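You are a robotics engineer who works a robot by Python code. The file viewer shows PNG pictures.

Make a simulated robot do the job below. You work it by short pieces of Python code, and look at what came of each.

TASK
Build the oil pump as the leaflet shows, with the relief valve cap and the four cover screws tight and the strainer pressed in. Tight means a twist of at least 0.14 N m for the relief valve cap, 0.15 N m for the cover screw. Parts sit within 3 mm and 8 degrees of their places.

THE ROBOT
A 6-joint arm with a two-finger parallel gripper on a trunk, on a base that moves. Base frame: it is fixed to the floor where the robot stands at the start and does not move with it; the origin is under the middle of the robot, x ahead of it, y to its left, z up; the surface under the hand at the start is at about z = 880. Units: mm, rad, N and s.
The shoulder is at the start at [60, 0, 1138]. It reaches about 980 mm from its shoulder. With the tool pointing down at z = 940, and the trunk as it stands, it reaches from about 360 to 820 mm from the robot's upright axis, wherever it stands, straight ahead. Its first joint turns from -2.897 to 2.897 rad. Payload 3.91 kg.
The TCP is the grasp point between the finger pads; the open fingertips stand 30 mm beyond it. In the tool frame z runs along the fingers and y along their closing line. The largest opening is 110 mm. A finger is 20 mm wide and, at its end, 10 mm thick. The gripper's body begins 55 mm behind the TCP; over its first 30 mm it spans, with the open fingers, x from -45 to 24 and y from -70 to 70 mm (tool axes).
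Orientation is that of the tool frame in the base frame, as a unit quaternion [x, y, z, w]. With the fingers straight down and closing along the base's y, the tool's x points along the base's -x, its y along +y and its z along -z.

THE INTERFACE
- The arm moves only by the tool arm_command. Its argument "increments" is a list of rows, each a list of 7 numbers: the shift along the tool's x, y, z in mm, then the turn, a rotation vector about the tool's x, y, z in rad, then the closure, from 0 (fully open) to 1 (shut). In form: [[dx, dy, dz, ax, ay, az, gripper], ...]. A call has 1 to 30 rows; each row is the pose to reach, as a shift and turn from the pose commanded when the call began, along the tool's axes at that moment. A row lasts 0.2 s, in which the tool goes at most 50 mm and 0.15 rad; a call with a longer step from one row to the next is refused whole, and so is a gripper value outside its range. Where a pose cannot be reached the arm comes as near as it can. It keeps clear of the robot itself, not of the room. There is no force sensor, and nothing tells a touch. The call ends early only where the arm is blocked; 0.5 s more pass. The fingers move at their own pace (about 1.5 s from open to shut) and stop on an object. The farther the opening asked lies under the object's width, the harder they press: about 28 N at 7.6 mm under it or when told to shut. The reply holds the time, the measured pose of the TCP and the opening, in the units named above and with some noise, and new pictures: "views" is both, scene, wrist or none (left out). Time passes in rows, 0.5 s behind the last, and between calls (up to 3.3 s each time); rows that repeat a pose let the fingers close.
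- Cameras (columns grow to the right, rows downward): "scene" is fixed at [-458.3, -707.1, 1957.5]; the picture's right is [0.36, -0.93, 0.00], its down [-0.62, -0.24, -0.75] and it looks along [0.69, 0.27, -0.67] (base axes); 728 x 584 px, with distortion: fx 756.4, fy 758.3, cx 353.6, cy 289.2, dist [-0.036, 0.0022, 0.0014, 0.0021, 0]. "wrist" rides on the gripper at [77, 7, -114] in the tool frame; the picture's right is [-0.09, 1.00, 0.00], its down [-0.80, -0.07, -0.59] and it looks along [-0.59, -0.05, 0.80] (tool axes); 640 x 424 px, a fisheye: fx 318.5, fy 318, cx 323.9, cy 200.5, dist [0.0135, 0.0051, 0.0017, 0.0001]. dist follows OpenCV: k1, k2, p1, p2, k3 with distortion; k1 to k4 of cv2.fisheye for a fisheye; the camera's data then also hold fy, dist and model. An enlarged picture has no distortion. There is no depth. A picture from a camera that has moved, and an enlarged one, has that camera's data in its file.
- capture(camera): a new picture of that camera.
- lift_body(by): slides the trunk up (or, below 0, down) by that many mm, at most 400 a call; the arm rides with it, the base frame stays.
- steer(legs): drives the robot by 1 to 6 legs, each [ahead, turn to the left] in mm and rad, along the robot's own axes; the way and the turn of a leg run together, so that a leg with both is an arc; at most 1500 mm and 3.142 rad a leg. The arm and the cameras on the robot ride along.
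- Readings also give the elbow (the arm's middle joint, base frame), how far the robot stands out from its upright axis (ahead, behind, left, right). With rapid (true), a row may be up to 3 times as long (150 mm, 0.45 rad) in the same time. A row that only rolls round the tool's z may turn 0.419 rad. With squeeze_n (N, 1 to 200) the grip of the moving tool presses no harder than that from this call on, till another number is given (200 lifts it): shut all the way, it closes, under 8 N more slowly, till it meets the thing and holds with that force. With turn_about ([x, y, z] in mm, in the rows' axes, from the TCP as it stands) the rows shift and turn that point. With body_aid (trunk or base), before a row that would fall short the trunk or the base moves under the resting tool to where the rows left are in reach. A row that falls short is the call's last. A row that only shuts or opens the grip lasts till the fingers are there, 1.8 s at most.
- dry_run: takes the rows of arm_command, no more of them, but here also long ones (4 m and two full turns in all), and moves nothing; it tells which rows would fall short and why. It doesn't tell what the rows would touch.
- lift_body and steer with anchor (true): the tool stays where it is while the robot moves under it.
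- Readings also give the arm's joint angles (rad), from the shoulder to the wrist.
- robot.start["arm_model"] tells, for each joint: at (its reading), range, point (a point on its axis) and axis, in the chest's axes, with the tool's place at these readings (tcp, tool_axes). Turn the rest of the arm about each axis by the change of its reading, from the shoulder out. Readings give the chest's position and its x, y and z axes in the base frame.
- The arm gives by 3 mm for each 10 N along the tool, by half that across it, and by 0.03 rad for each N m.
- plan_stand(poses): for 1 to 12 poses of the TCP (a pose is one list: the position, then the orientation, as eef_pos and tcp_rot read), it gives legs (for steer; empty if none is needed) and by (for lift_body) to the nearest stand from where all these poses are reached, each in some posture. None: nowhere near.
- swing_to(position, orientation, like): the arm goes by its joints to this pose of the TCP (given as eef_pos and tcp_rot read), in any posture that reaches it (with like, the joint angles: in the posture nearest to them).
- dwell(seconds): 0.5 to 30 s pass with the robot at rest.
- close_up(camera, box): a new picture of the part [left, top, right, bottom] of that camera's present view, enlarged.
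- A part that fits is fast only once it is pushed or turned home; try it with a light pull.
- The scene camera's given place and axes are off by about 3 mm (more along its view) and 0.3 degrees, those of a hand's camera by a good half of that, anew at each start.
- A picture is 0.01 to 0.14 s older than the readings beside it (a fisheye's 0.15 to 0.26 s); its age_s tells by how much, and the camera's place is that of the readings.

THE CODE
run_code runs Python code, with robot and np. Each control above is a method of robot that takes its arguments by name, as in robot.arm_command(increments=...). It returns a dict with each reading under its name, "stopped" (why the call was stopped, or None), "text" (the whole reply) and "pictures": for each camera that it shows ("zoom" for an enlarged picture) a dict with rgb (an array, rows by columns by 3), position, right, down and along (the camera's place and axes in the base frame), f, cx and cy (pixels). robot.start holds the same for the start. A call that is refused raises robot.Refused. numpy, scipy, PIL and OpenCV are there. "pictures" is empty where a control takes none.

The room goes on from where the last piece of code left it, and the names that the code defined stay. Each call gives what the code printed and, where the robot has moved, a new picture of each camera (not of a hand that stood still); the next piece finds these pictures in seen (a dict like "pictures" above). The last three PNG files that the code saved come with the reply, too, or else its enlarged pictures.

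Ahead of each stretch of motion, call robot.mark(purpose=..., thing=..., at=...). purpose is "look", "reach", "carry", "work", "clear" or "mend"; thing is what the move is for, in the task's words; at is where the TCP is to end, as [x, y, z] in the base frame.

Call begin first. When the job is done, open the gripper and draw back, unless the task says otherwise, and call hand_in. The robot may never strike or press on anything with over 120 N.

Request:
begin()

```text
The code runs in /workdir/runs/start0.
t: 0.0
eef_pos: [465.2, 169.2, 1241.9]
tcp_rot: [0.0, 1.0, 0.0, 0.0]
finger_gap: 110.0
joint angles: [-0.396, 0.099, 0.0, 1.806, 0.0, 1.236, 0.396]
elbow: [131.4, 30.1, 1530.8]
trunk travel left (down, up): [-563.0, 47.0]
robot x, y, heading: [2.0, -4.5, 0.003]
stands out: [516.0, 260.0, 263.0, 263.0]
chest position: [0.2, 0.1, 1138.0]
chest axes: [[1.0, 0.0, -0.0001], [0.0, 1.0, 0.0], [0.0001, 0.0, 1.0]]
at 0 s; pictures: scene, wrist
```

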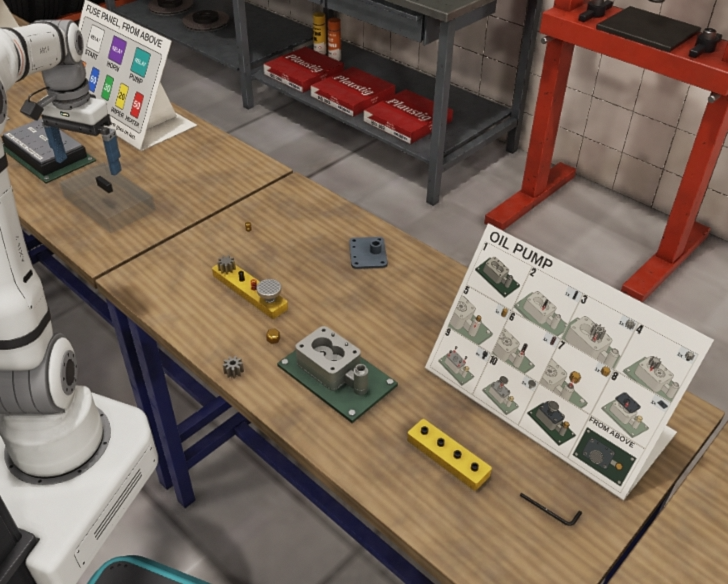

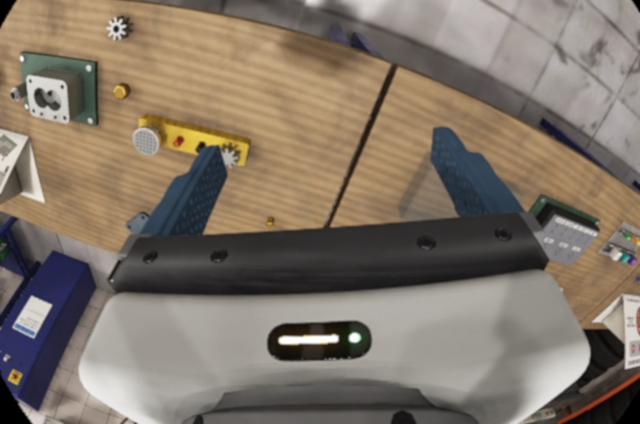

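```python
from PIL import Image
import cv2, pickle
print(robot.start.keys())
print({k:(v if k!='pictures' else None) for k,v in robot.start.items()})
def save(p,name,scale=1):
    im=Image.fromarray(p['rgb'] if isinstance(p,dict) else p)
    if scale!=1: im=im.resize((int(im.width*scale),int(im.height*scale)),Image.LANCZOS)
    im.save(name)
r=robot.close_up(camera='scene',box=[420,215,720,505])
print(r['text'])
z=r['pictures']['zoom']; print({k:v for k,v in z.items() if k!='rgb'}, z['rgb'].shape)
save(z,'leaf.png')
```

```text
dict_keys(['stopped', 'text', 't', 'eef_pos', 'tcp_rot', 'finger_gap', 'joint angles', 'elbow', 'trunk travel left (down, up)', 'robot x, y, heading', 'stands out', 'chest position', 'chest axes', 'pictures', 'arm_model'])
{'stopped': None, 'text': 't: 0.0\neef_pos: [465.2, 169.2, 1241.9]\ntcp_rot: [0.0, 1.0, 0.0, 0.0]\nfinger_gap: 110.0\njoint angles: [-0.396, 0.099, 0.0, 1.806, 0.0, 1.236, 0.396]\nelbow: [131.4, 30.1, 1530.8]\ntrunk travel left (down, up): [-563.0, 47.0]\nrobot x, y, heading: [2.0, -4.5, 0.003]\nstands out: [516.0, 260.0, 263.0, 263.0]\nchest position: [0.2, 0.1, 1138.0]\nchest axes: [[1.0, 0.0, -0.0001], [0.0, 1.0, 0.0], [0.0001, 0.0, 1.0]]', 't': 0.0, 'eef_pos': [465.2, 169.2, 1241.9], 'tcp_rot': [0.0, 1.0, 0.0, 0.0], 'finger_gap': 110.0, 'joint angles': [-0.396, 0.099, 0.0, 1.806, 0.0, 1.236, 0.396], 'elbow': [131.4, 30.1, 1530.8], 'trunk travel left (down, up)': [-563.0, 47.0], 'robot x, y, heading': [2.0, -4.5, 0.003], 'stands out': [516.0, 260.0, 263.0, 263.0], 'chest position': [0.2, 0.1, 1138.0], 'chest axes': [[1.0, 0.0, -0.0001], [0.0, 1.0, 0.0], [0.0001, 0.0, 1.0]], 'pictures': None, 'arm_model': {'at': [-0.39671, 0.09948, 0.0, 1.80711, 0.0, 1.23499, 0.39671], 'range': [[-2.86234, 2.86234], [-1.46608, 2.05949], [0.0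, 0.0], [0.03491, 2.56563], [-2.86234, 2.86234], [-2.00713, 2.00713], [-3.00197, 3.00197]], 'point': [[59.9, 0.0, -159.8], [59.9, 0.0, 0.2], [70.9, 4.6, 119.6], [131.2, 29.8, 394.4], [245.8, 77.8, 391.1], [464.9, 169.6, 308.2], [464.9, 169.6, 238.2]], 'axis': [[0.0001, 0.0, -1.0], [-0.3865, 0.9223, 0.0], [0.0, 0.0, 0.0], [-0.3865, 0.9223, 0.0], [0.8708, 0.3649, -0.3295], [-0.3865, 0.9223, 0.0], [0.0, 0.0, -1.0]], 'slides': [False, False, False, False, False, False, False], 'tcp': [464.9, 169.6, 103.2], 'tool_axes': [[-1.0, -0.0001, 0.0], [-0.0001, 1.0, 0.0], [0.0, 0.0, -1.0]]}}
1.99 times; it has an f, cx and cy of its own
{'position': array([-458.3, -707.1, 1957.5]), 'right': array([ 0.364 , -0.9314,  0.    ]), 'down': array([-0.6201, -0.2423, -0.7462]), 'along': array([ 0.695 ,  0.2716, -0.6657]), 'f': 1507.8, 'cx': -28.4, 'cy': 149.0, 'age_s': 0.058} (581, 728, 3)
at 0 s; pictures: leaf.png
```

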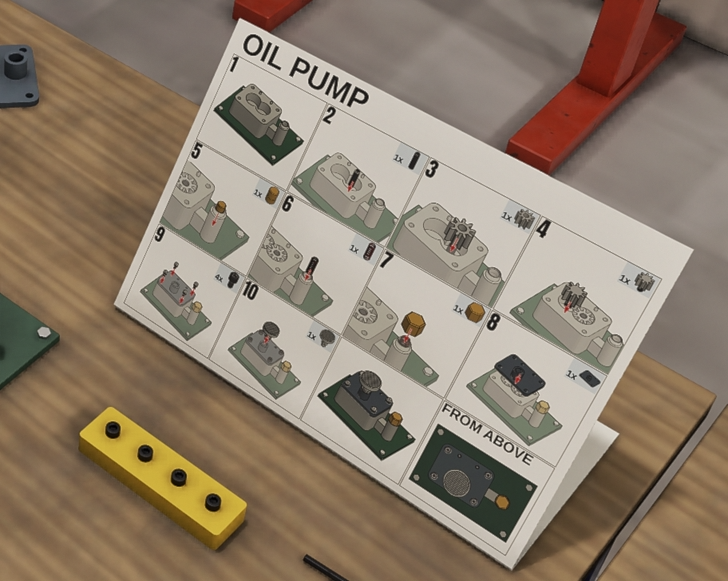

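```python
def zoom(box,name=None,cam='scene'):
    r=robot.close_up(camera=cam,box=list(box)); z=r['pictures']['zoom']
    if name: save(z,name)
    return z
za=zoom([450,235,571,332],'a.png')
zb=zoom([540,280,661,377],'b.png')
zc=zoom([600,310,721,407],'c.png')
```

```text
at 0 s; pictures: a.png, b.png, c.png
```

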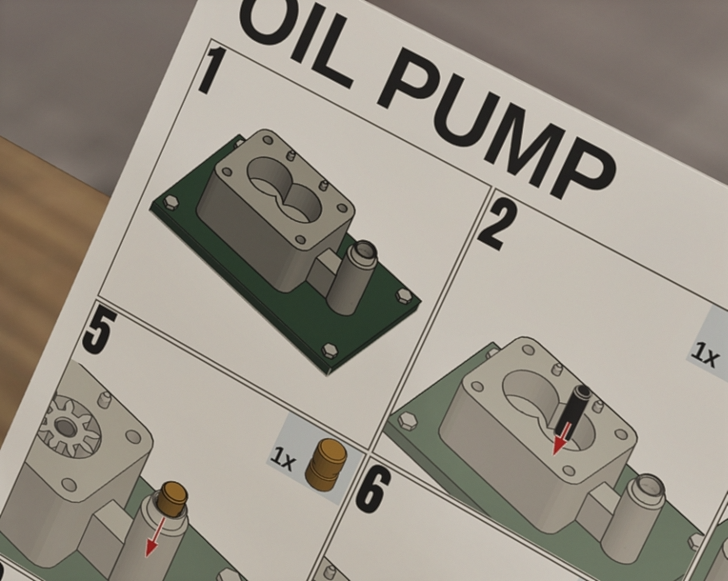

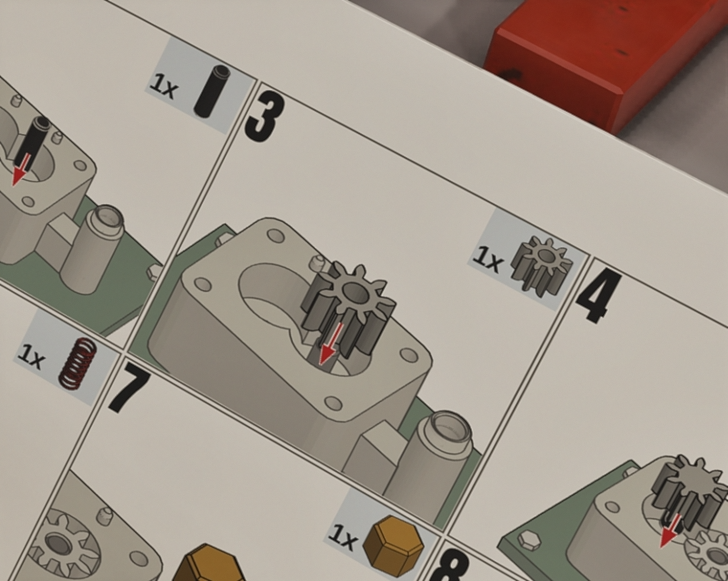

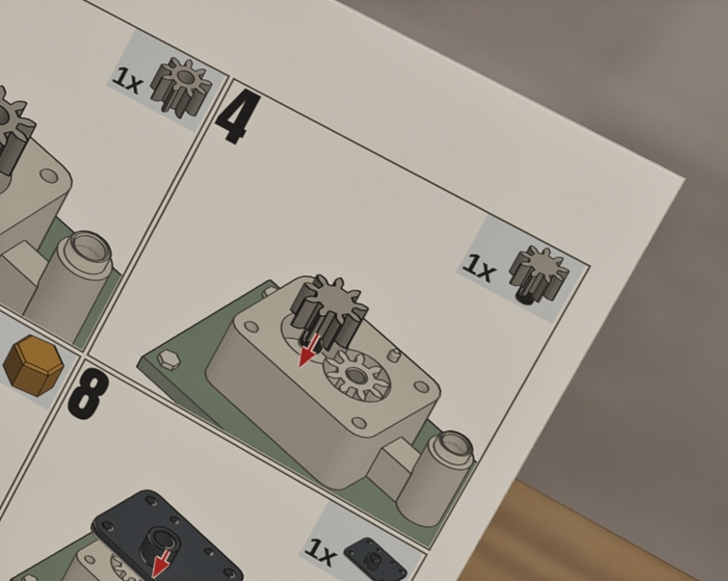

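```python
za=zoom([425,305,546,402],'a.png')
zb=zoom([490,345,611,442],'b.png')
zc=zoom([550,390,671,487],'c.png')
```

```text
at 0 s; pictures: a.png, b.png, c.png
```

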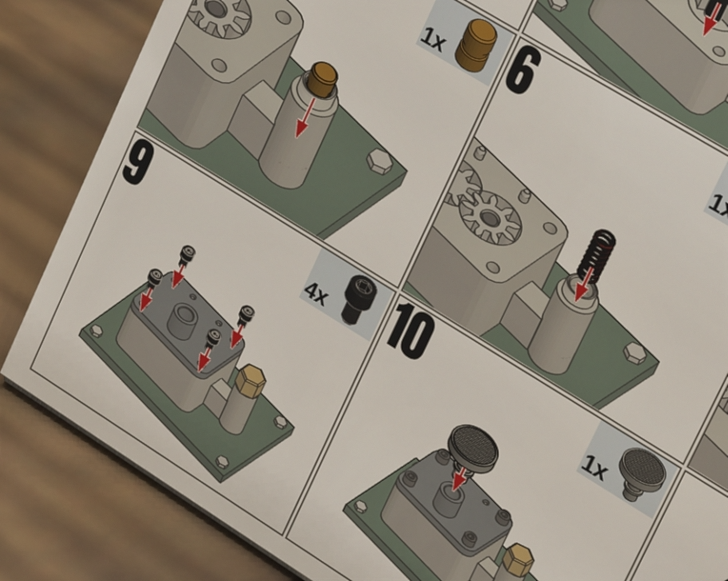

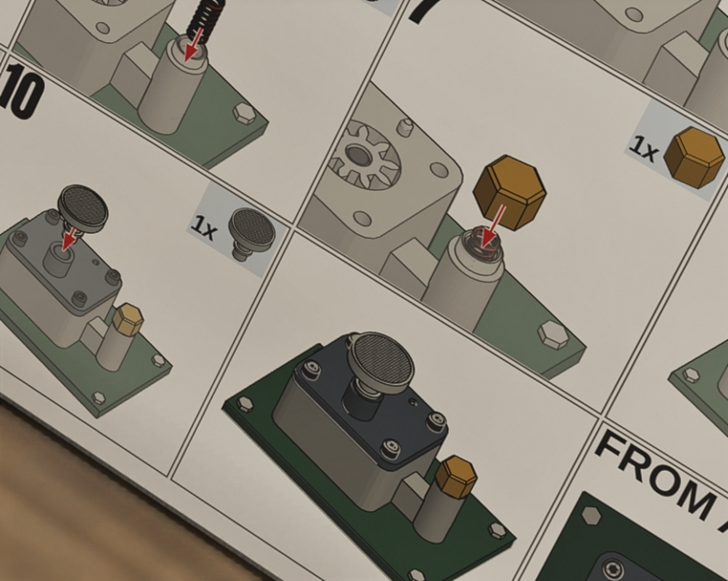

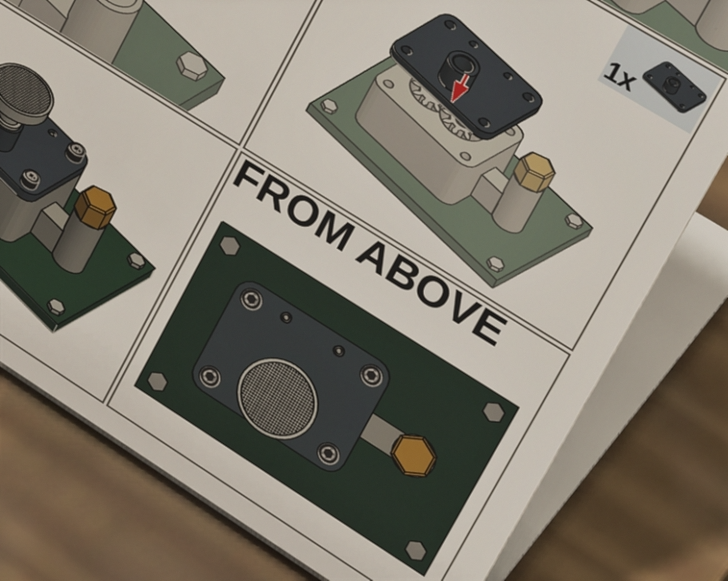

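```python
Z={}
Z['body']=zoom([277,322,398,419],'a.png')
Z['rack']=zoom([195,235,316,332],'b.png')
Z['gear']=zoom([195,305,316,402],'c.png')
```

```text
at 0 s; pictures: a.png, b.png, c.png
```

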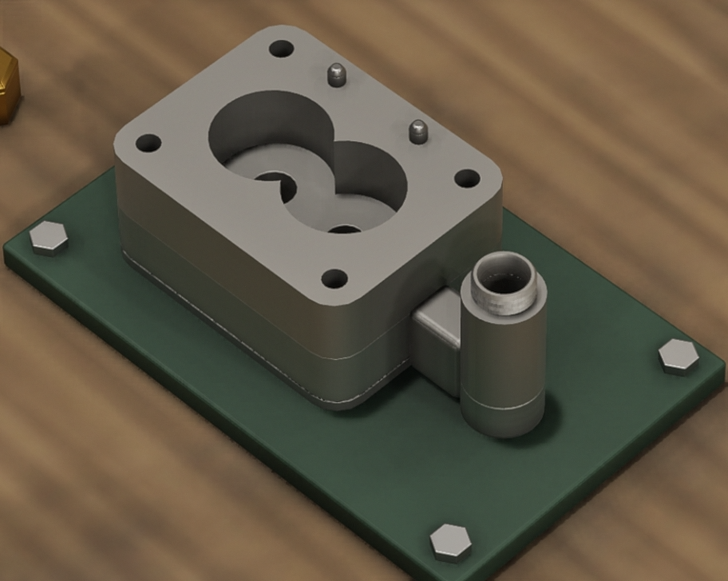

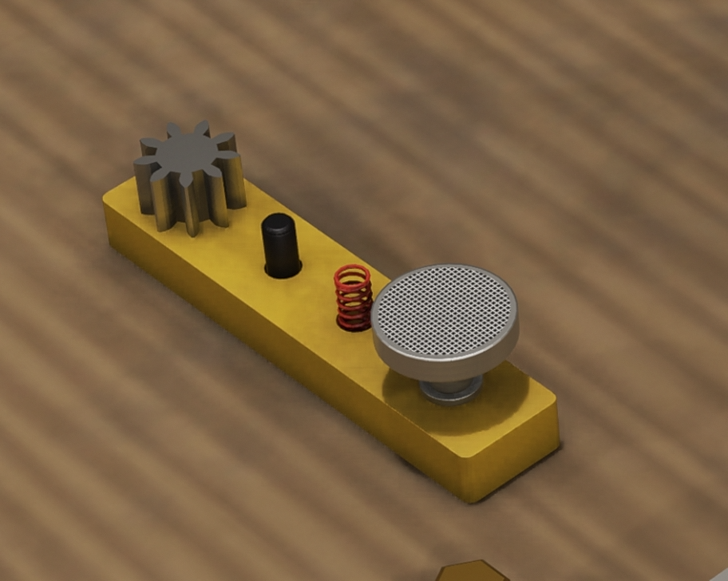

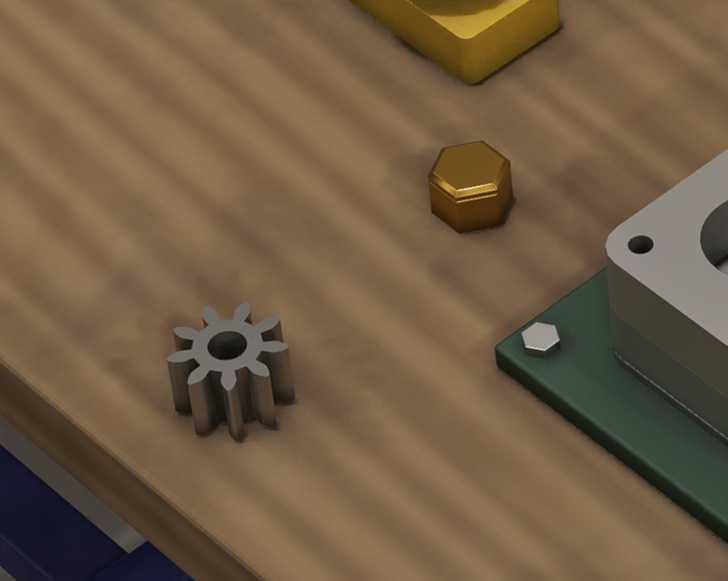

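```python
Z['cover']=zoom([305,205,426,302],'a.png')
Z['screws']=zoom([390,405,511,502],'b.png')
Z['key']=zoom([490,460,611,557],'c.png')
```

```text
at 0 s; pictures: a.png, b.png, c.png
```

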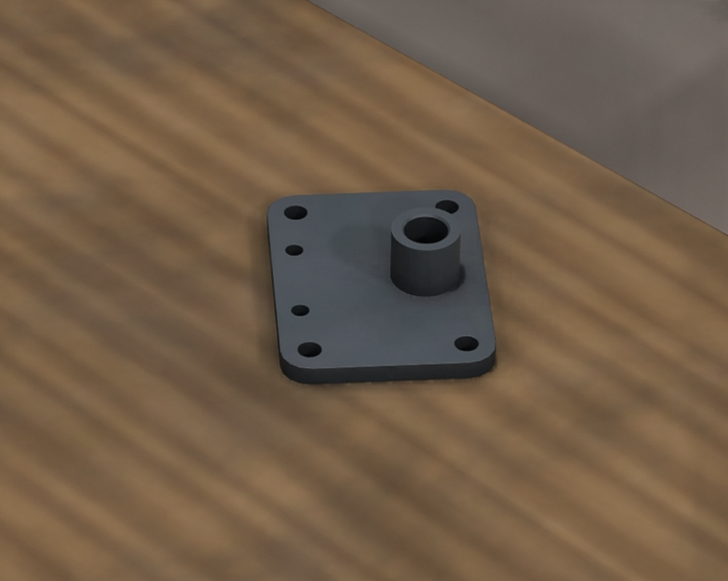

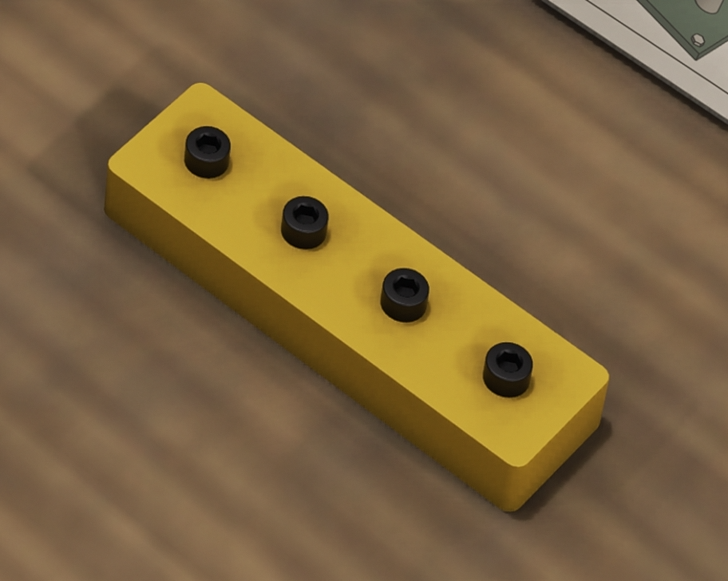

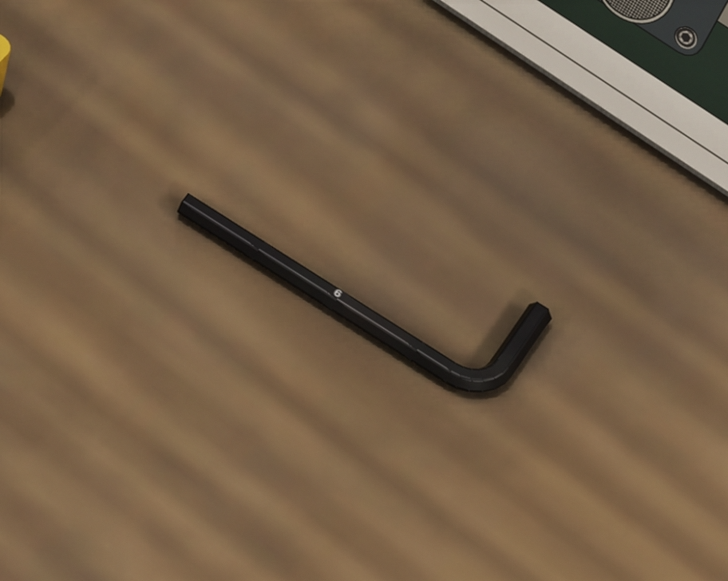

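```python
from scipy.spatial.transform import Rotation as Rot
np.set_printoptions(precision=2,suppress=True,linewidth=160)
Z['pl']=zoom([190,180,311,277],'a.png')
def ray(p,u,v):
    # for undistorted (zoom) pictures
    d=p['right']*(u-p['cx'])/p['f']+p['down']*(v-p['cy'])/p['f']+p['along']
    return d/np.linalg.norm(d)
def onz(p,u,v,z):
    d=ray(p,u,v); return p['position']+d*(z-p['position'][2])/d[2]
def proj(p,X):
    X=np.asarray(X,float)-p['position']; a=X@p['along']
    return np.stack([p['cx']+p['f']*(X@p['right'])/a,p['cy']+p['f']*(X@p['down'])/a],-1)
for k,pts in dict(body=[(48,235,890),(678,354,890),(450,540,890),(148,143,930),(281,48,930),(467,178,930),(334,278,930),(504,272,930)],
   rack=[(186,152,920),(278,222,920),(352,275,920),(445,310,925),(471,502,880)],gear=[(227,345,900),(470,165,895)],
   cover=[(296,212,886),(447,206,886),(466,343,886),(310,349,886)],screws=[(207,143,910),(508,360,910),(512,512,880)],key=[(186,206,883),(480,380,883),(540,312,883)]).items():
    for u,v,z in pts: print(k,(u,v),onz(Z[k],u,v,z))
print({k:v for k,v in robot.start['pictures']['wrist'].items() if k!='rgb'})
print({k:v for k,v in robot.start['pictures']['scene'].items() if k!='rgb'})
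print({k:v for k,v in Z['body'].items() if k!='rgb'})
w=zoom([0,0,260,172],'b.png','wrist'); print({k:v for k,v in w.items() if k!='rgb'})
```

```text
body (48, 235) [ 415.35 -223.93  890.  ]
body (678, 354) [ 441.14 -428.06  890.  ]
body (450, 540) [ 346.82 -388.86  890.  ]
body (148, 143) [ 429.6  -254.52  930.  ]
body (281, 48) [ 483.7  -276.87  930.  ]
body (467, 178) [ 451.98 -353.31  930.  ]
body (334, 278) [ 398.2  -330.78  930.  ]
body (504, 272) [ 419.35 -378.14  930.  ]
rack (186, 152) [611.44   6.98 920.  ]
rack (278, 222) [588.93 -41.95 920.  ]
rack (352, 275) [572.96 -79.26 920.  ]
rack (445, 310) [ 563.24 -120.4   925.  ]
rack (471, 502) [ 521.73 -146.9   880.  ]
gear (227, 345) [ 367.78 -137.67  900.  ]
gear (470, 165) [ 472.67 -171.53  895.  ]
cover (296, 212) [ 817.29 -209.93  886.  ]
cover (447, 206) [ 841.8  -262.42  886.  ]
cover (466, 343) [ 767.16 -296.89  886.  ]
cover (310, 349) [ 742.96 -244.47  886.  ]
screws (207, 143) [ 343.29 -524.85  910.  ]
screws (508, 360) [ 302.2  -624.51  910.  ]
screws (512, 512) [ 275.7  -635.79  880.  ]
key (186, 206) [ 293.3  -707.76  883.  ]
key (480, 380) [ 268.81 -792.11  883.  ]
key (540, 312) [ 295.41 -803.86  883.  ]
{'position': array([ 387.5,  177. , 1355.7]), 'right': array([0.09, 1.  , 0.  ]), 'down': array([ 0.8 , -0.07,  0.59]), 'along': array([ 0.59, -0.05, -0.8 ]), 'f': 318.5, 'cx': 323.9, 'cy': 200.5, 'fy': 318.0, 'dist': array([0.01, 0.01, 0.  , 0.  ]), 'model': 'fisheye', 'age_s': 0.163}
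{'position': array([-458.3, -707.1, 1957.5]), 'right': array([ 0.36, -0.93,  0.  ]), 'down': array([-0.62, -0.24, -0.75]), 'along': array([ 0.69,  0.27, -0.67]), 'f': 756.4, 'cx': 353.6, 'cy': 289.2, 'fy': 758.3, 'dist': array([-0.04,  0.  ,  0.  ,  0.  ,  0.  ]), 'model': 'radial', 'age_s': 0.058}
{'position': array([-458.3, -707.1, 1957.5]), 'right': array([ 0.36, -0.93,  0.  ]), 'down': array([-0.62, -0.24, -0.75]), 'along': array([ 0.69,  0.27, -0.67]), 'f': 4535.1, 'cx': 461.2, 'cy': -196.2, 'age_s': 0.058}
{'position': array([ 387.5,  177. , 1355.7]), 'right': array([0.09, 1.  , 0.  ]), 'down': array([ 0.8 , -0.07,  0.59]), 'along': array([ 0.59, -0.05, -0.8 ]), 'f': 311.7, 'cx': 668.2, 'cy': 668.2, 'age_s': 0.163}
at 0 s; pictures: a.png, b.png
```

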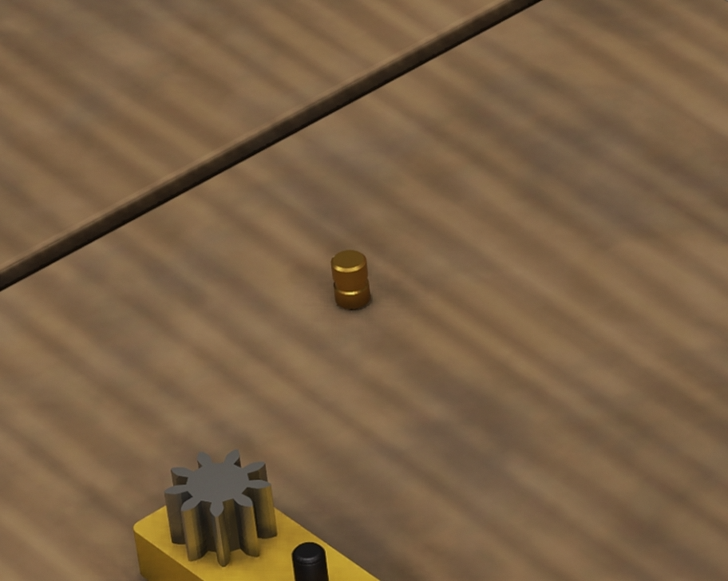

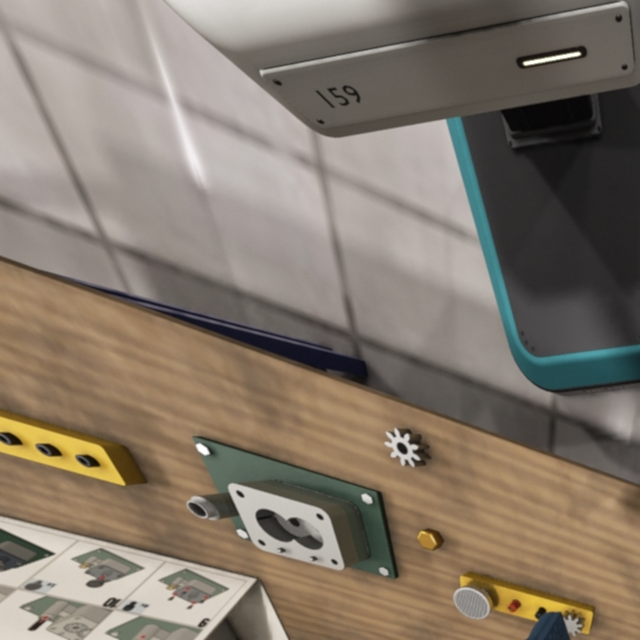

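```python
np.set_printoptions(precision=4,suppress=True,linewidth=160)
for i in range(5):
    r=robot.capture(camera='wrist'); p=r['pictures']['wrist']
    print(r.keys() if i==0 else '', r['text'][:200], p['position'],p['right'],p['down'],p['along'])
r=robot.close_up(camera='wrist',box=[270,150,376,220]); p=r['pictures']['zoom']; print(r['text'],{k:v for k,v in p.items() if k!='rgb'},p['rgb'].shape)
Z['f0']=zoom([20,90,141,187],'a.png')
zoom([0,290,364,582],'b.png')
save(robot.capture(camera='wrist')['pictures']['wrist'],'c.png',2)
```

```text
dict_keys(['stopped', 'text', 'taken', 'pictures']) taken [ 387.5  177.  1355.7] [0.0889 0.996  0.0008] [ 0.801  -0.072   0.5944] [ 0.5921 -0.0522 -0.8042]
 taken [ 387.5  177.  1355.7] [0.0889 0.996  0.0008] [ 0.801  -0.072   0.5944] [ 0.5921 -0.0522 -0.8042]
 taken [ 387.5  177.  1355.7] [0.0889 0.996  0.0008] [ 0.801  -0.072   0.5944] [ 0.5921 -0.0522 -0.8042]
 taken [ 387.5  177.  1355.7] [0.0889 0.996  0.0008] [ 0.801  -0.072   0.5944] [ 0.5921 -0.0522 -0.8042]
 taken [ 387.5  177.  1355.7] [0.0889 0.996  0.0008] [ 0.801  -0.072   0.5944] [ 0.5921 -0.0522 -0.8042]
5.94 times; it has an f, cx and cy of its own {'position': array([ 387.5,  177. , 1355.7]), 'right': array([0.0889, 0.996 , 0.0008]), 'down': array([ 0.801 , -0.072 ,  0.5944]), 'along': array([ 0.5921, -0.0522, -0.8042]), 'f': 1892.3, 'cx': 325.3, 'cy': 414.1, 'age_s': 0.163} (640, 640, 3)
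at 0 s; pictures: a.png, b.png, c.png
```

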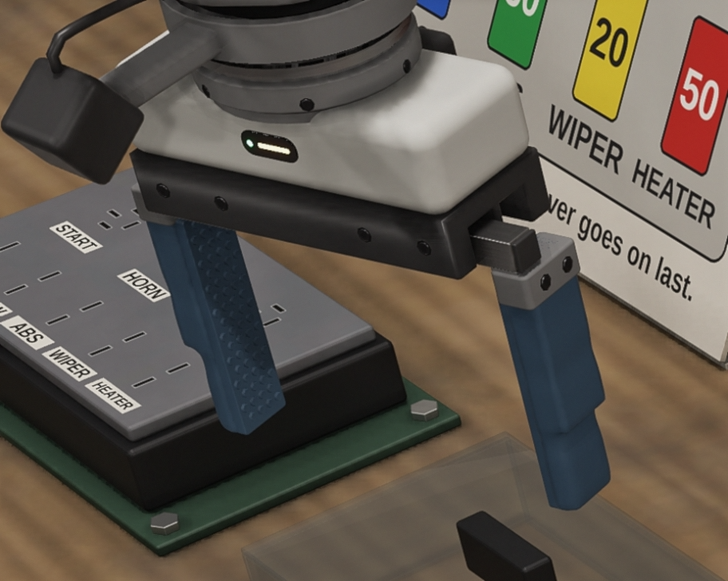

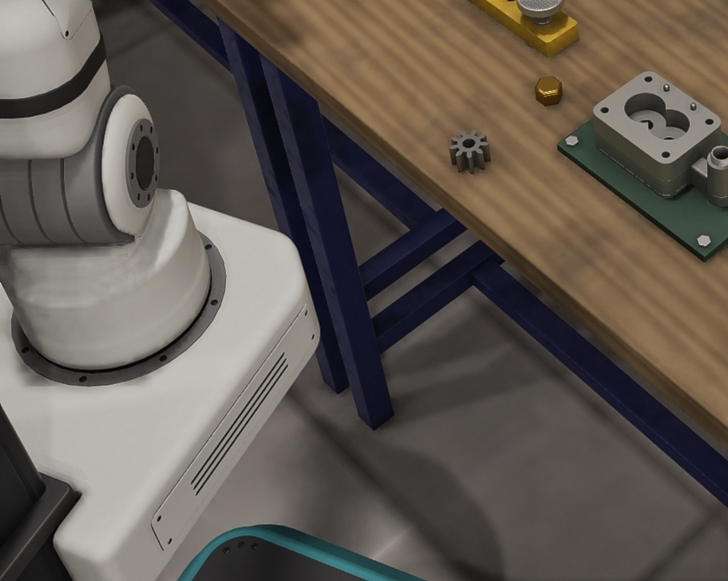

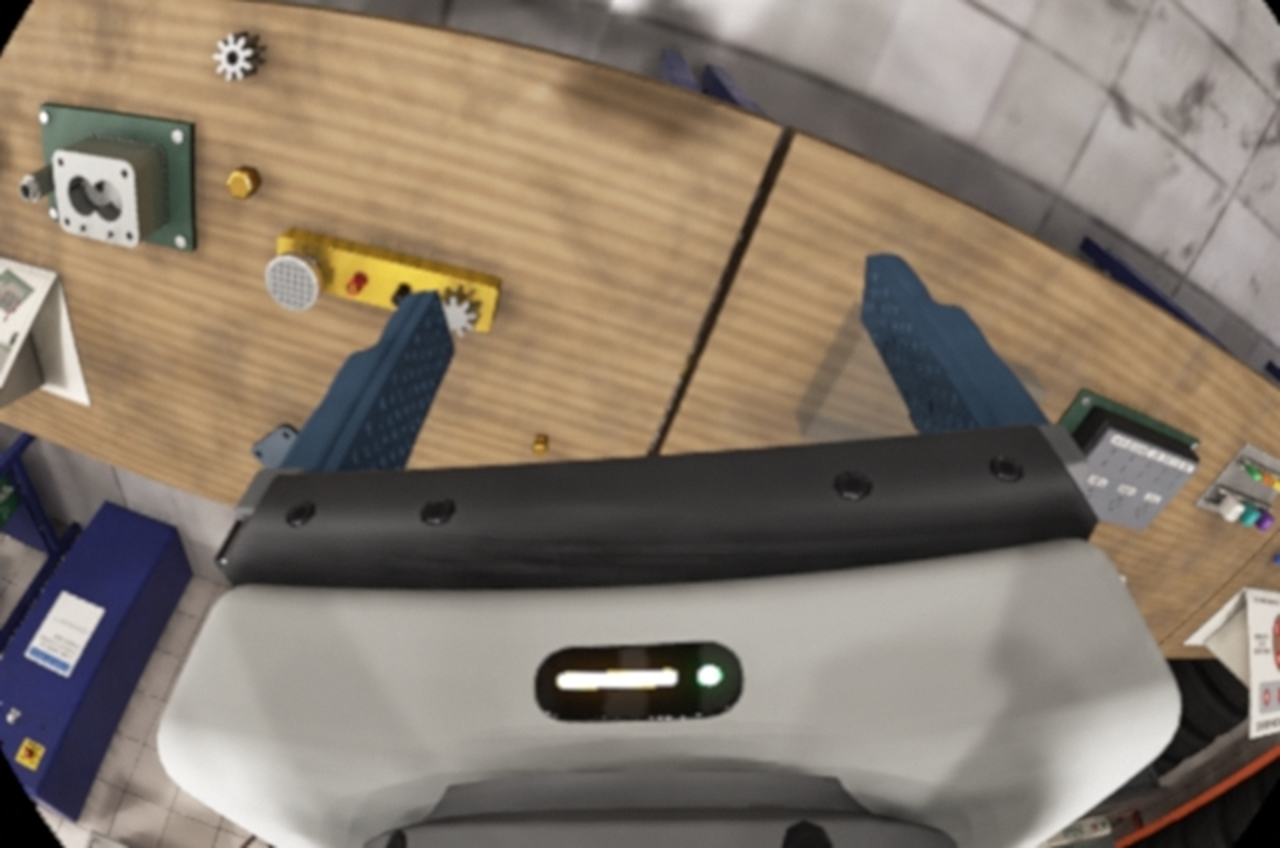

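```python
S0=robot.start['pictures']['scene']; W0=robot.start['pictures']['wrist']
def proj_raw(p,X):
    X=np.asarray(X,float)-p['position']; c=np.array([X@p['right'],X@p['down'],X@p['along']])
    if p.get('model')=='fisheye':
        r=np.hypot(c[0],c[1]); th=np.arctan2(r,c[2]); k=p['dist']
        td=th*(1+k[0]*th**2+k[1]*th**4+k[2]*th**6+k[3]*th**8)
        return np.array([p['cx']+p['f']*td*c[0]/r,p['cy']+p['fy']*td*c[1]/r])
    x,y=c[0]/c[2],c[1]/c[2]; k=p['dist']; r2=x*x+y*y; s=1+k[0]*r2+k[1]*r2*r2
    return np.array([p['cx']+p['f']*(x*s+2*k[2]*x*y+k[3]*(r2+2*x*x)),p['cy']+p['fy']*(y*s+k[2]*(r2+2*y*y)+2*k[3]*x*y)])
def zoom_at(cam,X,name=None,w=None):
    p=S0 if cam=='scene' else robot.capture(camera='wrist')['pictures']['wrist']
    u,v=proj_raw(p,X); H,W=p['rgb'].shape[:2]
    if w is None: w=121 if cam=='scene' else 104
    h=w*0.8 if cam=='scene' else w
    l=np.clip(u-w/2,0,W-w); t=np.clip(v-h/2,0,H-h)
    return zoom([int(round(l)),int(round(t)),int(round(l+w)),int(round(t+h))],name,cam)
WZ={}
WZ['body']=zoom_at('wrist',[435,-310,920],'a.png',w=90)
WZ['rack']=zoom_at('wrist',[585,-55,910],'b.png',w=110)
WZ['gear']=zoom_at('wrist',[410,-150,900],'c.png',w=90)
for k in WZ: print(k,WZ[k]['f'],WZ[k]['cx'],WZ[k]['cy'],WZ[k]['along'])
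```

```text
body 785.8 1328.6 725.2 [ 0.5921 -0.0522 -0.8042]
rack 1442.6 989.8 610.5 [ 0.5921 -0.0522 -0.8042]
gear 1071.4 1255.9 987.1 [ 0.5921 -0.0522 -0.8042]
at 0 s; pictures: a.png, b.png, c.png
```

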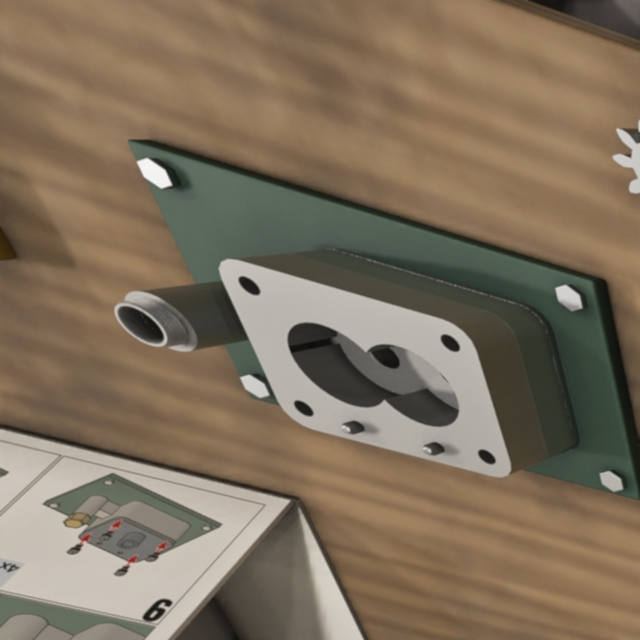

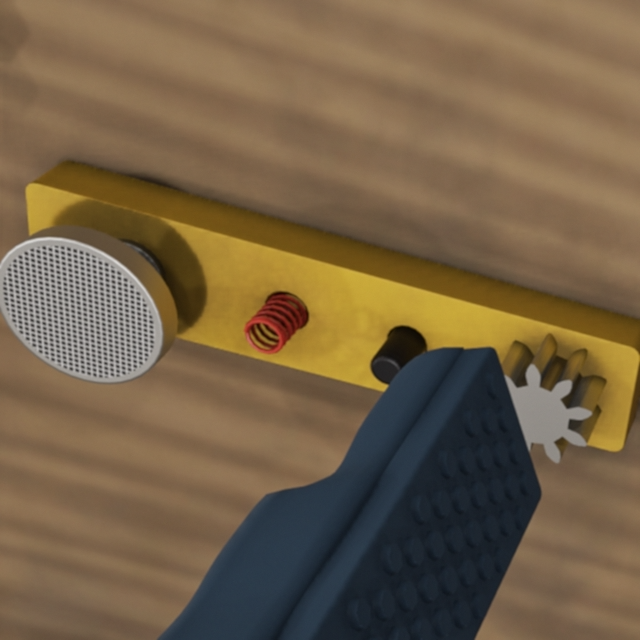

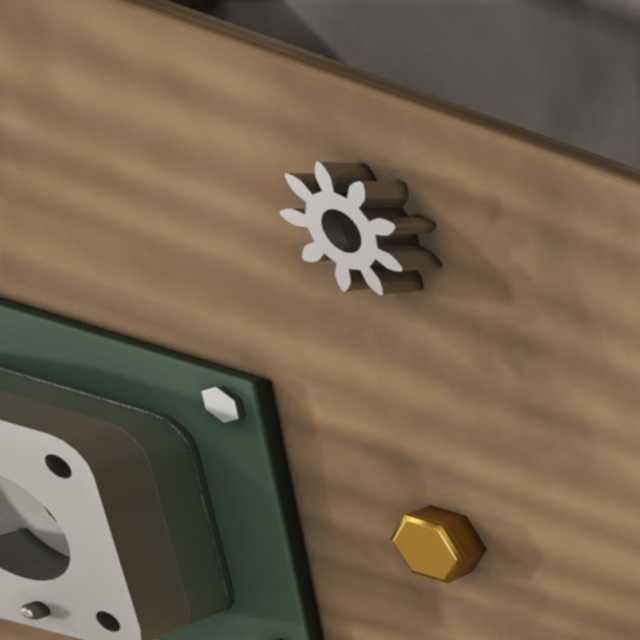

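```python
np.set_printoptions(precision=2,suppress=True,linewidth=160)
def tri(obs):
    A=np.zeros((3,3)); b=np.zeros(3)
    for p,u,v in obs:
        d=ray(p,u,v); M=np.eye(3)-np.outer(d,d); A+=M; b+=M@p['position']
    X=np.linalg.solve(A,b)
    res=[np.linalg.norm(np.cross(X-p['position'],ray(p,u,v))) for p,u,v in obs]
    return X,np.array(res)
for n,a,b in [('hFL',(Z['body'],148,143),(WZ['body'],450.5,342.5)),('hBL',(Z['body'],281,48.5),(WZ['body'],486.5,457)),('hBR',(Z['body'],467,178.5),(WZ['body'],304,408.5)),('hFR',(Z['body'],334,278.5),(WZ['body'],249,285.5)),
  ('tower',(Z['body'],504,272),(WZ['body'],141,324)),('boltFL',(Z['body'],48,234),(WZ['body'],568,297)),('boltFR',(Z['body'],450,540),(WZ['body'],154,173)),
  ('strainer',(Z['rack'],445,310),(WZ['rack'],81,309)),('spring',(Z['rack'],352,275),(WZ['rack'],265,335)),('shaft',(Z['rack'],278,222),(WZ['rack'],385,368)),('dgear',(Z['rack'],186,152),(WZ['rack'],540,413)),
  ('rackcorner',(Z['rack'],468,456),(WZ['rack'],28,185)),
  ('igear',(Z['gear'],227,345),(WZ['gear'],341,230)),('cap',(Z['gear'],470,164),(WZ['gear'],425,547))]:
    print(n,*tri([a,b]))
T0=np.array([465.2,169.4,1241.6])
WZ['fl']=zoom_at('wrist',T0+[0,-55,-20],'a.png')
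WZ['fr']=zoom_at('wrist',T0+[0,55,-20],'b.png')
WZ['pl']=zoom_at('wrist',[710,50,890],'c.png')
```

```text
hFL [ 426.33 -256.81  934.85] [0.78 0.78]
hBL [ 479.99 -279.17  935.03] [0.87 0.87]
hBR [ 448.69 -355.07  934.54] [0.75 0.75]
hFR [ 394.94 -332.78  934.8 ] [0.78 0.78]
tower [ 405.31 -383.55  946.77] [0.23 0.23]
boltFL [ 415.56 -224.45  891.19] [0.7 0.7]
boltFR [ 347.46 -389.21  890.38] [0.82 0.82]
strainer [ 555.07 -125.14  933.34] [0.06 0.06]
spring [574.47 -78.8  919.21] [0.56 0.56]
shaft [588.81 -42.57 920.96] [0.65 0.65]
dgear [609.07   4.93 922.99] [0.54 0.54]
rackcorner [ 525.   -146.19  899.25] [0.68 0.68]
igear [ 368.19 -138.5   900.88] [1.05 1.05]
cap [ 472.59 -171.65  895.64] [0.05 0.05]
at 0 s; pictures: a.png, b.png, c.png
```

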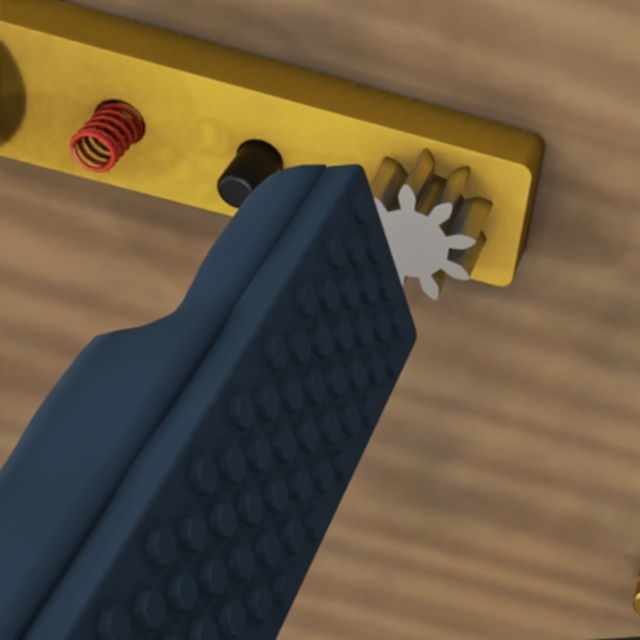

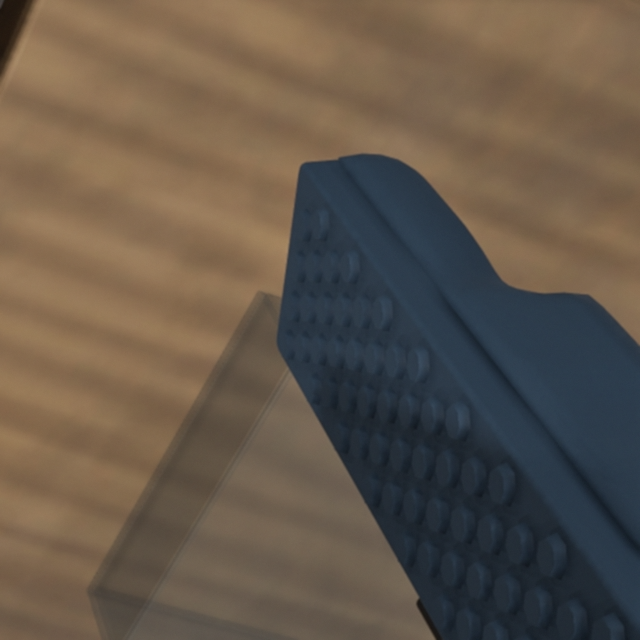

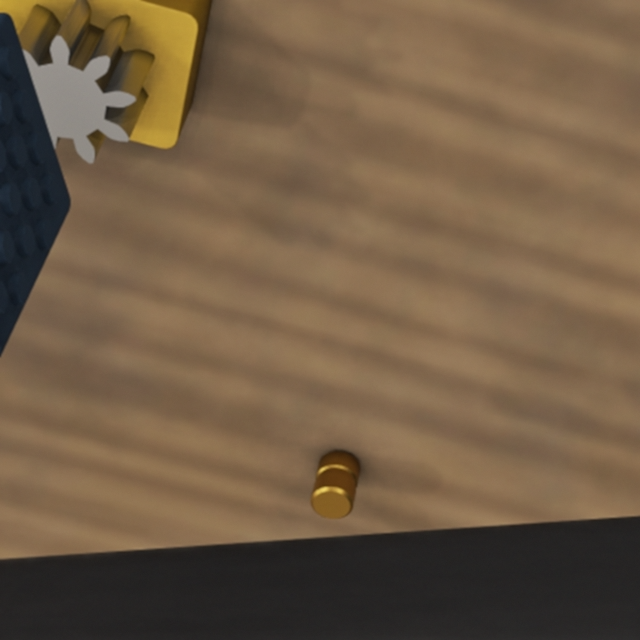

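```python
R0=Rot.from_quat([0,1,0,0]).as_matrix()
print(tri([(Z['pl'],349,260),(WZ['pl'],332,503)]))
for k,y,obs in [('fl',-55,[(362,165),(416,335)]),('fr',55,[(301,164),(277,343)])]:
    for x,o in zip((10,-10),obs):
        X=T0+R0@np.array([x,y,30]); print(k,x,proj(WZ[k],X),o, R0.T@(onz(WZ[k],*o,T0[2]-30)-T0), 'scene',proj(Z['f0'],X))
Z['fL']=zoom_at('scene',T0+[0,55,-20],'a.png',w=40)
Z['fR']=zoom_at('scene',T0+[0,-55,-20],'b.png',w=40)
print(Z['fL']['f'])
for k,y in (('fL',55),('fR',-55)):
    im=Z[k]['rgb'].copy(); im=np.clip(im*1.8,0,255).astype(np.uint8)
    for x in (10,-10):
        for yy in (y,y+np.sign(y)*10):
            u,v=proj(Z[k],T0+R0@np.array([x,yy,30])); cv2.circle(im,(int(u),int(v)),3,(255,0,0),-1)
    save(im,k+'.png')
def qyaw(a):
    return (Rot.from_euler('z',a,degrees=True)*Rot.from_quat([0,1,0,0]))
for P in ([792,-253,912],[368,-138,920],[710,45,915],[302,-625,930],[280,-760,912]):
    print(P,robot.plan_stand(poses=[list(P)+list(qyaw(0).as_quat())])['text'])
```

```text
(array([774.06,  39.5 , 897.93]), array([0.79, 0.79]))
fl 10 [342.82 186.99] (362, 165) [ 12.07 -52.52  30.  ] scene [565.39 497.27]
fl -10 [401.54 364.1 ] (416, 335) [ -6.73 -52.58  30.  ] scene [603.3  464.08]
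fr 10 [271.84 187.99] (301, 164) [12.15 57.4  30.  ] scene [268.27 426.77]
fr -10 [248.66 374.94] (277, 343) [-6.58 57.39 30.  ] scene [308.33 394.99]
11611.8
[792, -253, 912] legs: [[150.0, 0.0], [0.0, -0.262]]
by: 0.0
[368, -138, 920] legs: []
by: 0.0
[710, 45, 915] legs: [[75.0, 0.0]]
by: 0.0
[302, -625, 930] legs: [[0.0, -1.571], [75.0, 0.0], [0.0, 1.571]]
by: 0.0
[280, -760, 912] legs: [[0.0, -1.571], [225.0, 0.0], [0.0, 1.571]]
by: 0.0
at 0 s; pictures: scene, wrist, b.png, fL.png, fR.png
```

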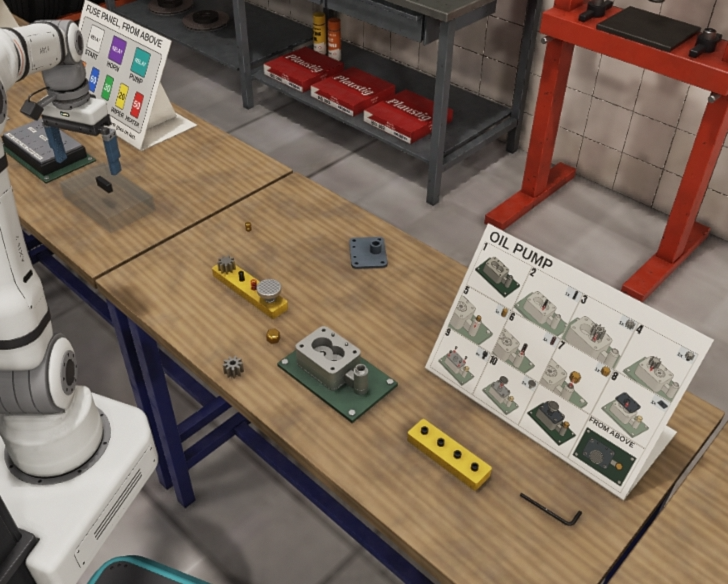

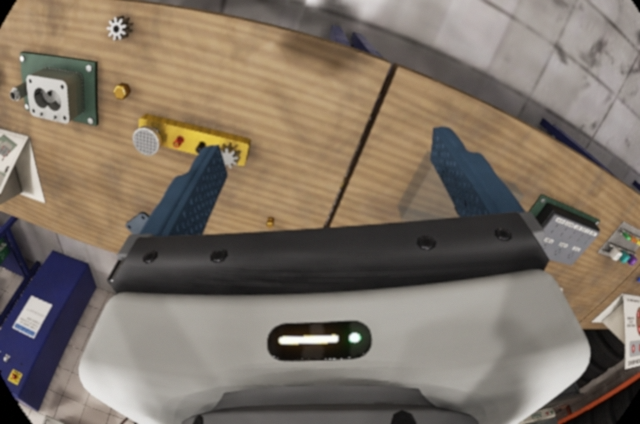

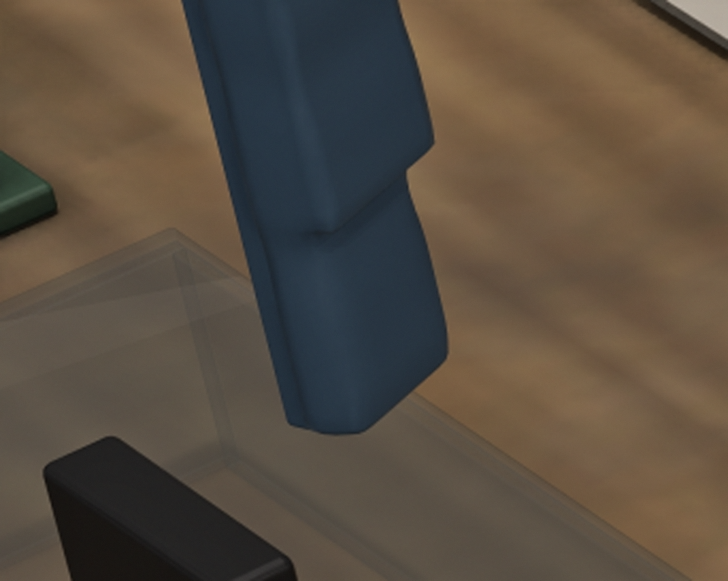

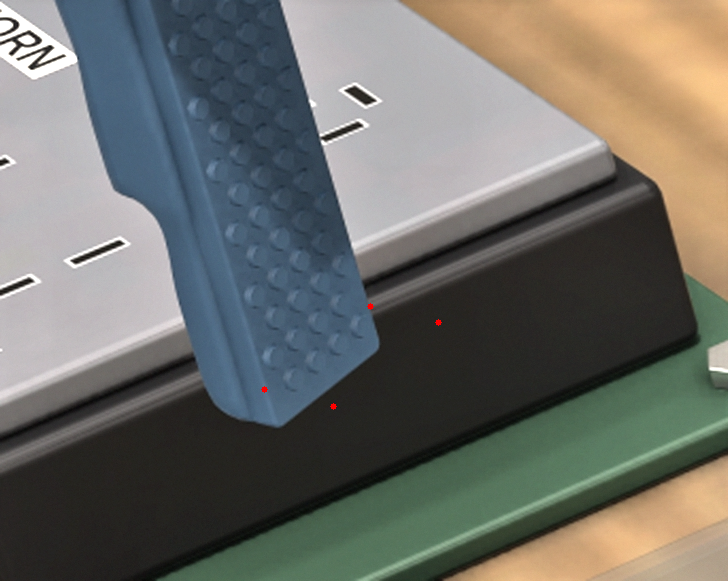

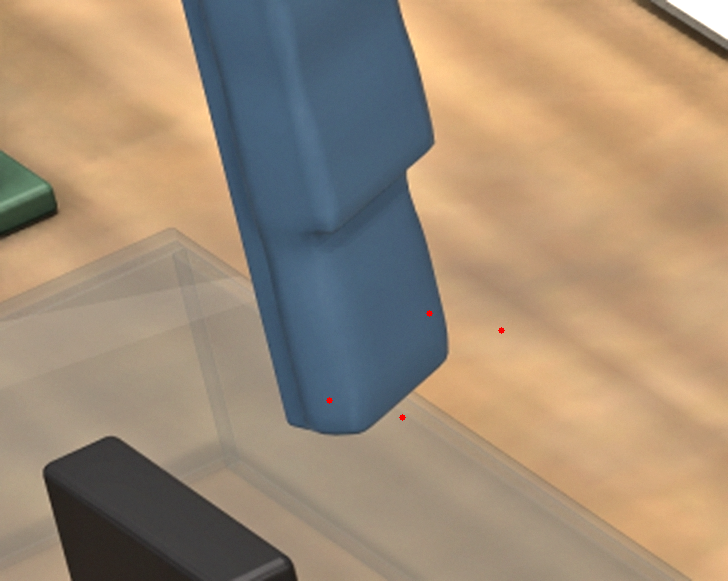

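```python
from scipy.spatial.transform import Slerp
class St: pass
C=St(); C.p=np.array([465.1,169.5,1241.6]); C.R=Rot.from_quat([0,1,0,0]); C.yaw=0.0; C.g=0.0; C.tilt=np.zeros(2)
LOG=[]
def Ryaw(a,tilt=(0,0)):
    return Rot.from_rotvec([tilt[0],tilt[1],0])*Rot.from_euler('z',a,degrees=True)*Rot.from_quat([0,1,0,0])
def gap2g(w): return float(np.clip(1-w/110.,0,1))
def rows_of(poses):
    Ri=C.R.inv(); out=[]
    for p,R,g in poses:
        out.append([float(x) for x in list(Ri.apply(np.array(p)-C.p))+list((Ri*R).as_rotvec())+[g]])
    return out
def plan(wps,v=42,w=7.5,rad=40,gspan=(0,0.8),gap=None,tilt=None):
    """wps: list of (x,y,z,yaw). Rounded polyline with eased ends."""
    P=[np.r_[C.p,C.yaw]]+[np.array(q,float) for q in wps]
    pts=[P[0]]
    for i in range(1,len(P)-1):
        a,b,c=P[i-1],P[i],P[i+1]
        la=np.linalg.norm((b-a)[:3]); lc=np.linalg.norm((c-b)[:3])
        fa=min(rad/max(la,1e-6),0.5 if i>1 else 0.6); fc=min(rad/max(lc,1e-6),0.5 if i<len(P)-2 else 0.6)
        s=b+(a-b)*fa; e=b+(c-b)*fc
        for t in np.linspace(0,1,15): pts.append((1-t)**2*s+2*t*(1-t)*b+t*t*e)
    pts.append(P[-1]); pts=np.array(pts)
    d=np.diff(pts,axis=0); dl=np.linalg.norm(d[:,:3],axis=1)
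    ww=w if dl.sum()>0.01 or w>8 else w
    ds=np.maximum(dl/v,np.abs(d[:,3])/ww)+1e-9; s=np.r_[0,np.cumsum(ds)]; S=s[-1]
    ta=min(2.5,max(S,0.5)); N=int(np.ceil(S+ta)); N=max(N,1); ta=min(ta,N/2); vm=S/(N-ta)
    def prof(t):
        if t<ta: return 0.5*vm*t*t/ta
        if t>N-ta: return S-0.5*vm*(N-t)**2/ta
        return vm*(t-ta/2)
    g1=C.g if gap is None else gap2g(gap); t1=C.tilt if tilt is None else np.array(tilt,float)
    out=[]
    for k in range(1,N+1):
        sk=prof(k); q=np.array([np.interp(sk,s,pts[:,j]) for j in range(4)])
        f=np.clip((sk/S-gspan[0])/(gspan[1]-gspan[0]),0,1)
        tl=C.tilt+(t1-C.tilt)*sk/S
        out.append((q[:3],q[3],C.g+(g1-C.g)*f,tl))
    return out
def run(seq,**kw):
    r=None
    for i in range(0,len(seq),30):
        ch=seq[i:i+30]
        poses=[(p,Ryaw(y,t),g) for p,y,g,t in ch]
        r=robot.arm_command(increments=rows_of(poses),**kw)
        C.p,C.yaw,C.g,C.tilt=np.array(ch[-1][0],float),ch[-1][1],ch[-1][2],np.array(ch[-1][3]); C.R=Ryaw(C.yaw,C.tilt)
        C.r=r; LOG.append((C.p.copy(),C.yaw,C.g,C.tilt.copy(),{k:v for k,v in r.items() if k!='pictures'}))
        if r['stopped']: print('STOPPED',r['stopped'],r['text']); break
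    show(r); return r
def show(r):
    e=np.array(r['eef_pos']); dr=(Rot.from_quat(r['tcp_rot'])*C.R.inv()).as_rotvec()
    print('t',r['t'],'cmd',C.p,round(C.yaw,2),'err',e-C.p,'rot mrad',dr*1000,'gap',r['finger_gap'],'j',r['joint angles'])
def dry(P,yaw):
    rows=rows_of([(np.array(P,float),Ryaw(yaw),C.g)])
    return robot.dry_run(increments=rows)['text']
for P,y in (([792,-253,912],-65),([368,-138,920],-22),([774,40,918],0),([302,-625,930],-22),([280,-760,912],-22)):
    print(P,dry(P,y))
# leaflet corners and bench legs
L=zoom([400,200,728,520],'a.png')
Lg=zoom([0,290,364,582])
print(onz(Lg,375,428,0),onz(Lg,335,392,0),onz(Lg,250,528,300),onz(Lg,300,245,820))
```

```text
[792, -253, 912] every row is in reach
[368, -138, 920] every row is in reach
[774, 40, 918] every row is in reach
[302, -625, 930] every row is in reach
[280, -760, 912] would fall short: row 1 (row 1: the arm is stretched; short by 20.0 mm and 0.0 rad; no clear posture reaches the last pose from here; it does with the tool turned by [-0.489, 0.192, 0.0] rad about the base axes; with body_aid the robot looks for a place from which the rows are in reach)
[508.35 203.27   0.  ] [540.4  292.38   0.  ] [187.56 132.51 300.  ] [252.16  -6.02 820.  ]
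at 0 s; pictures: scene, wrist, a.png
```

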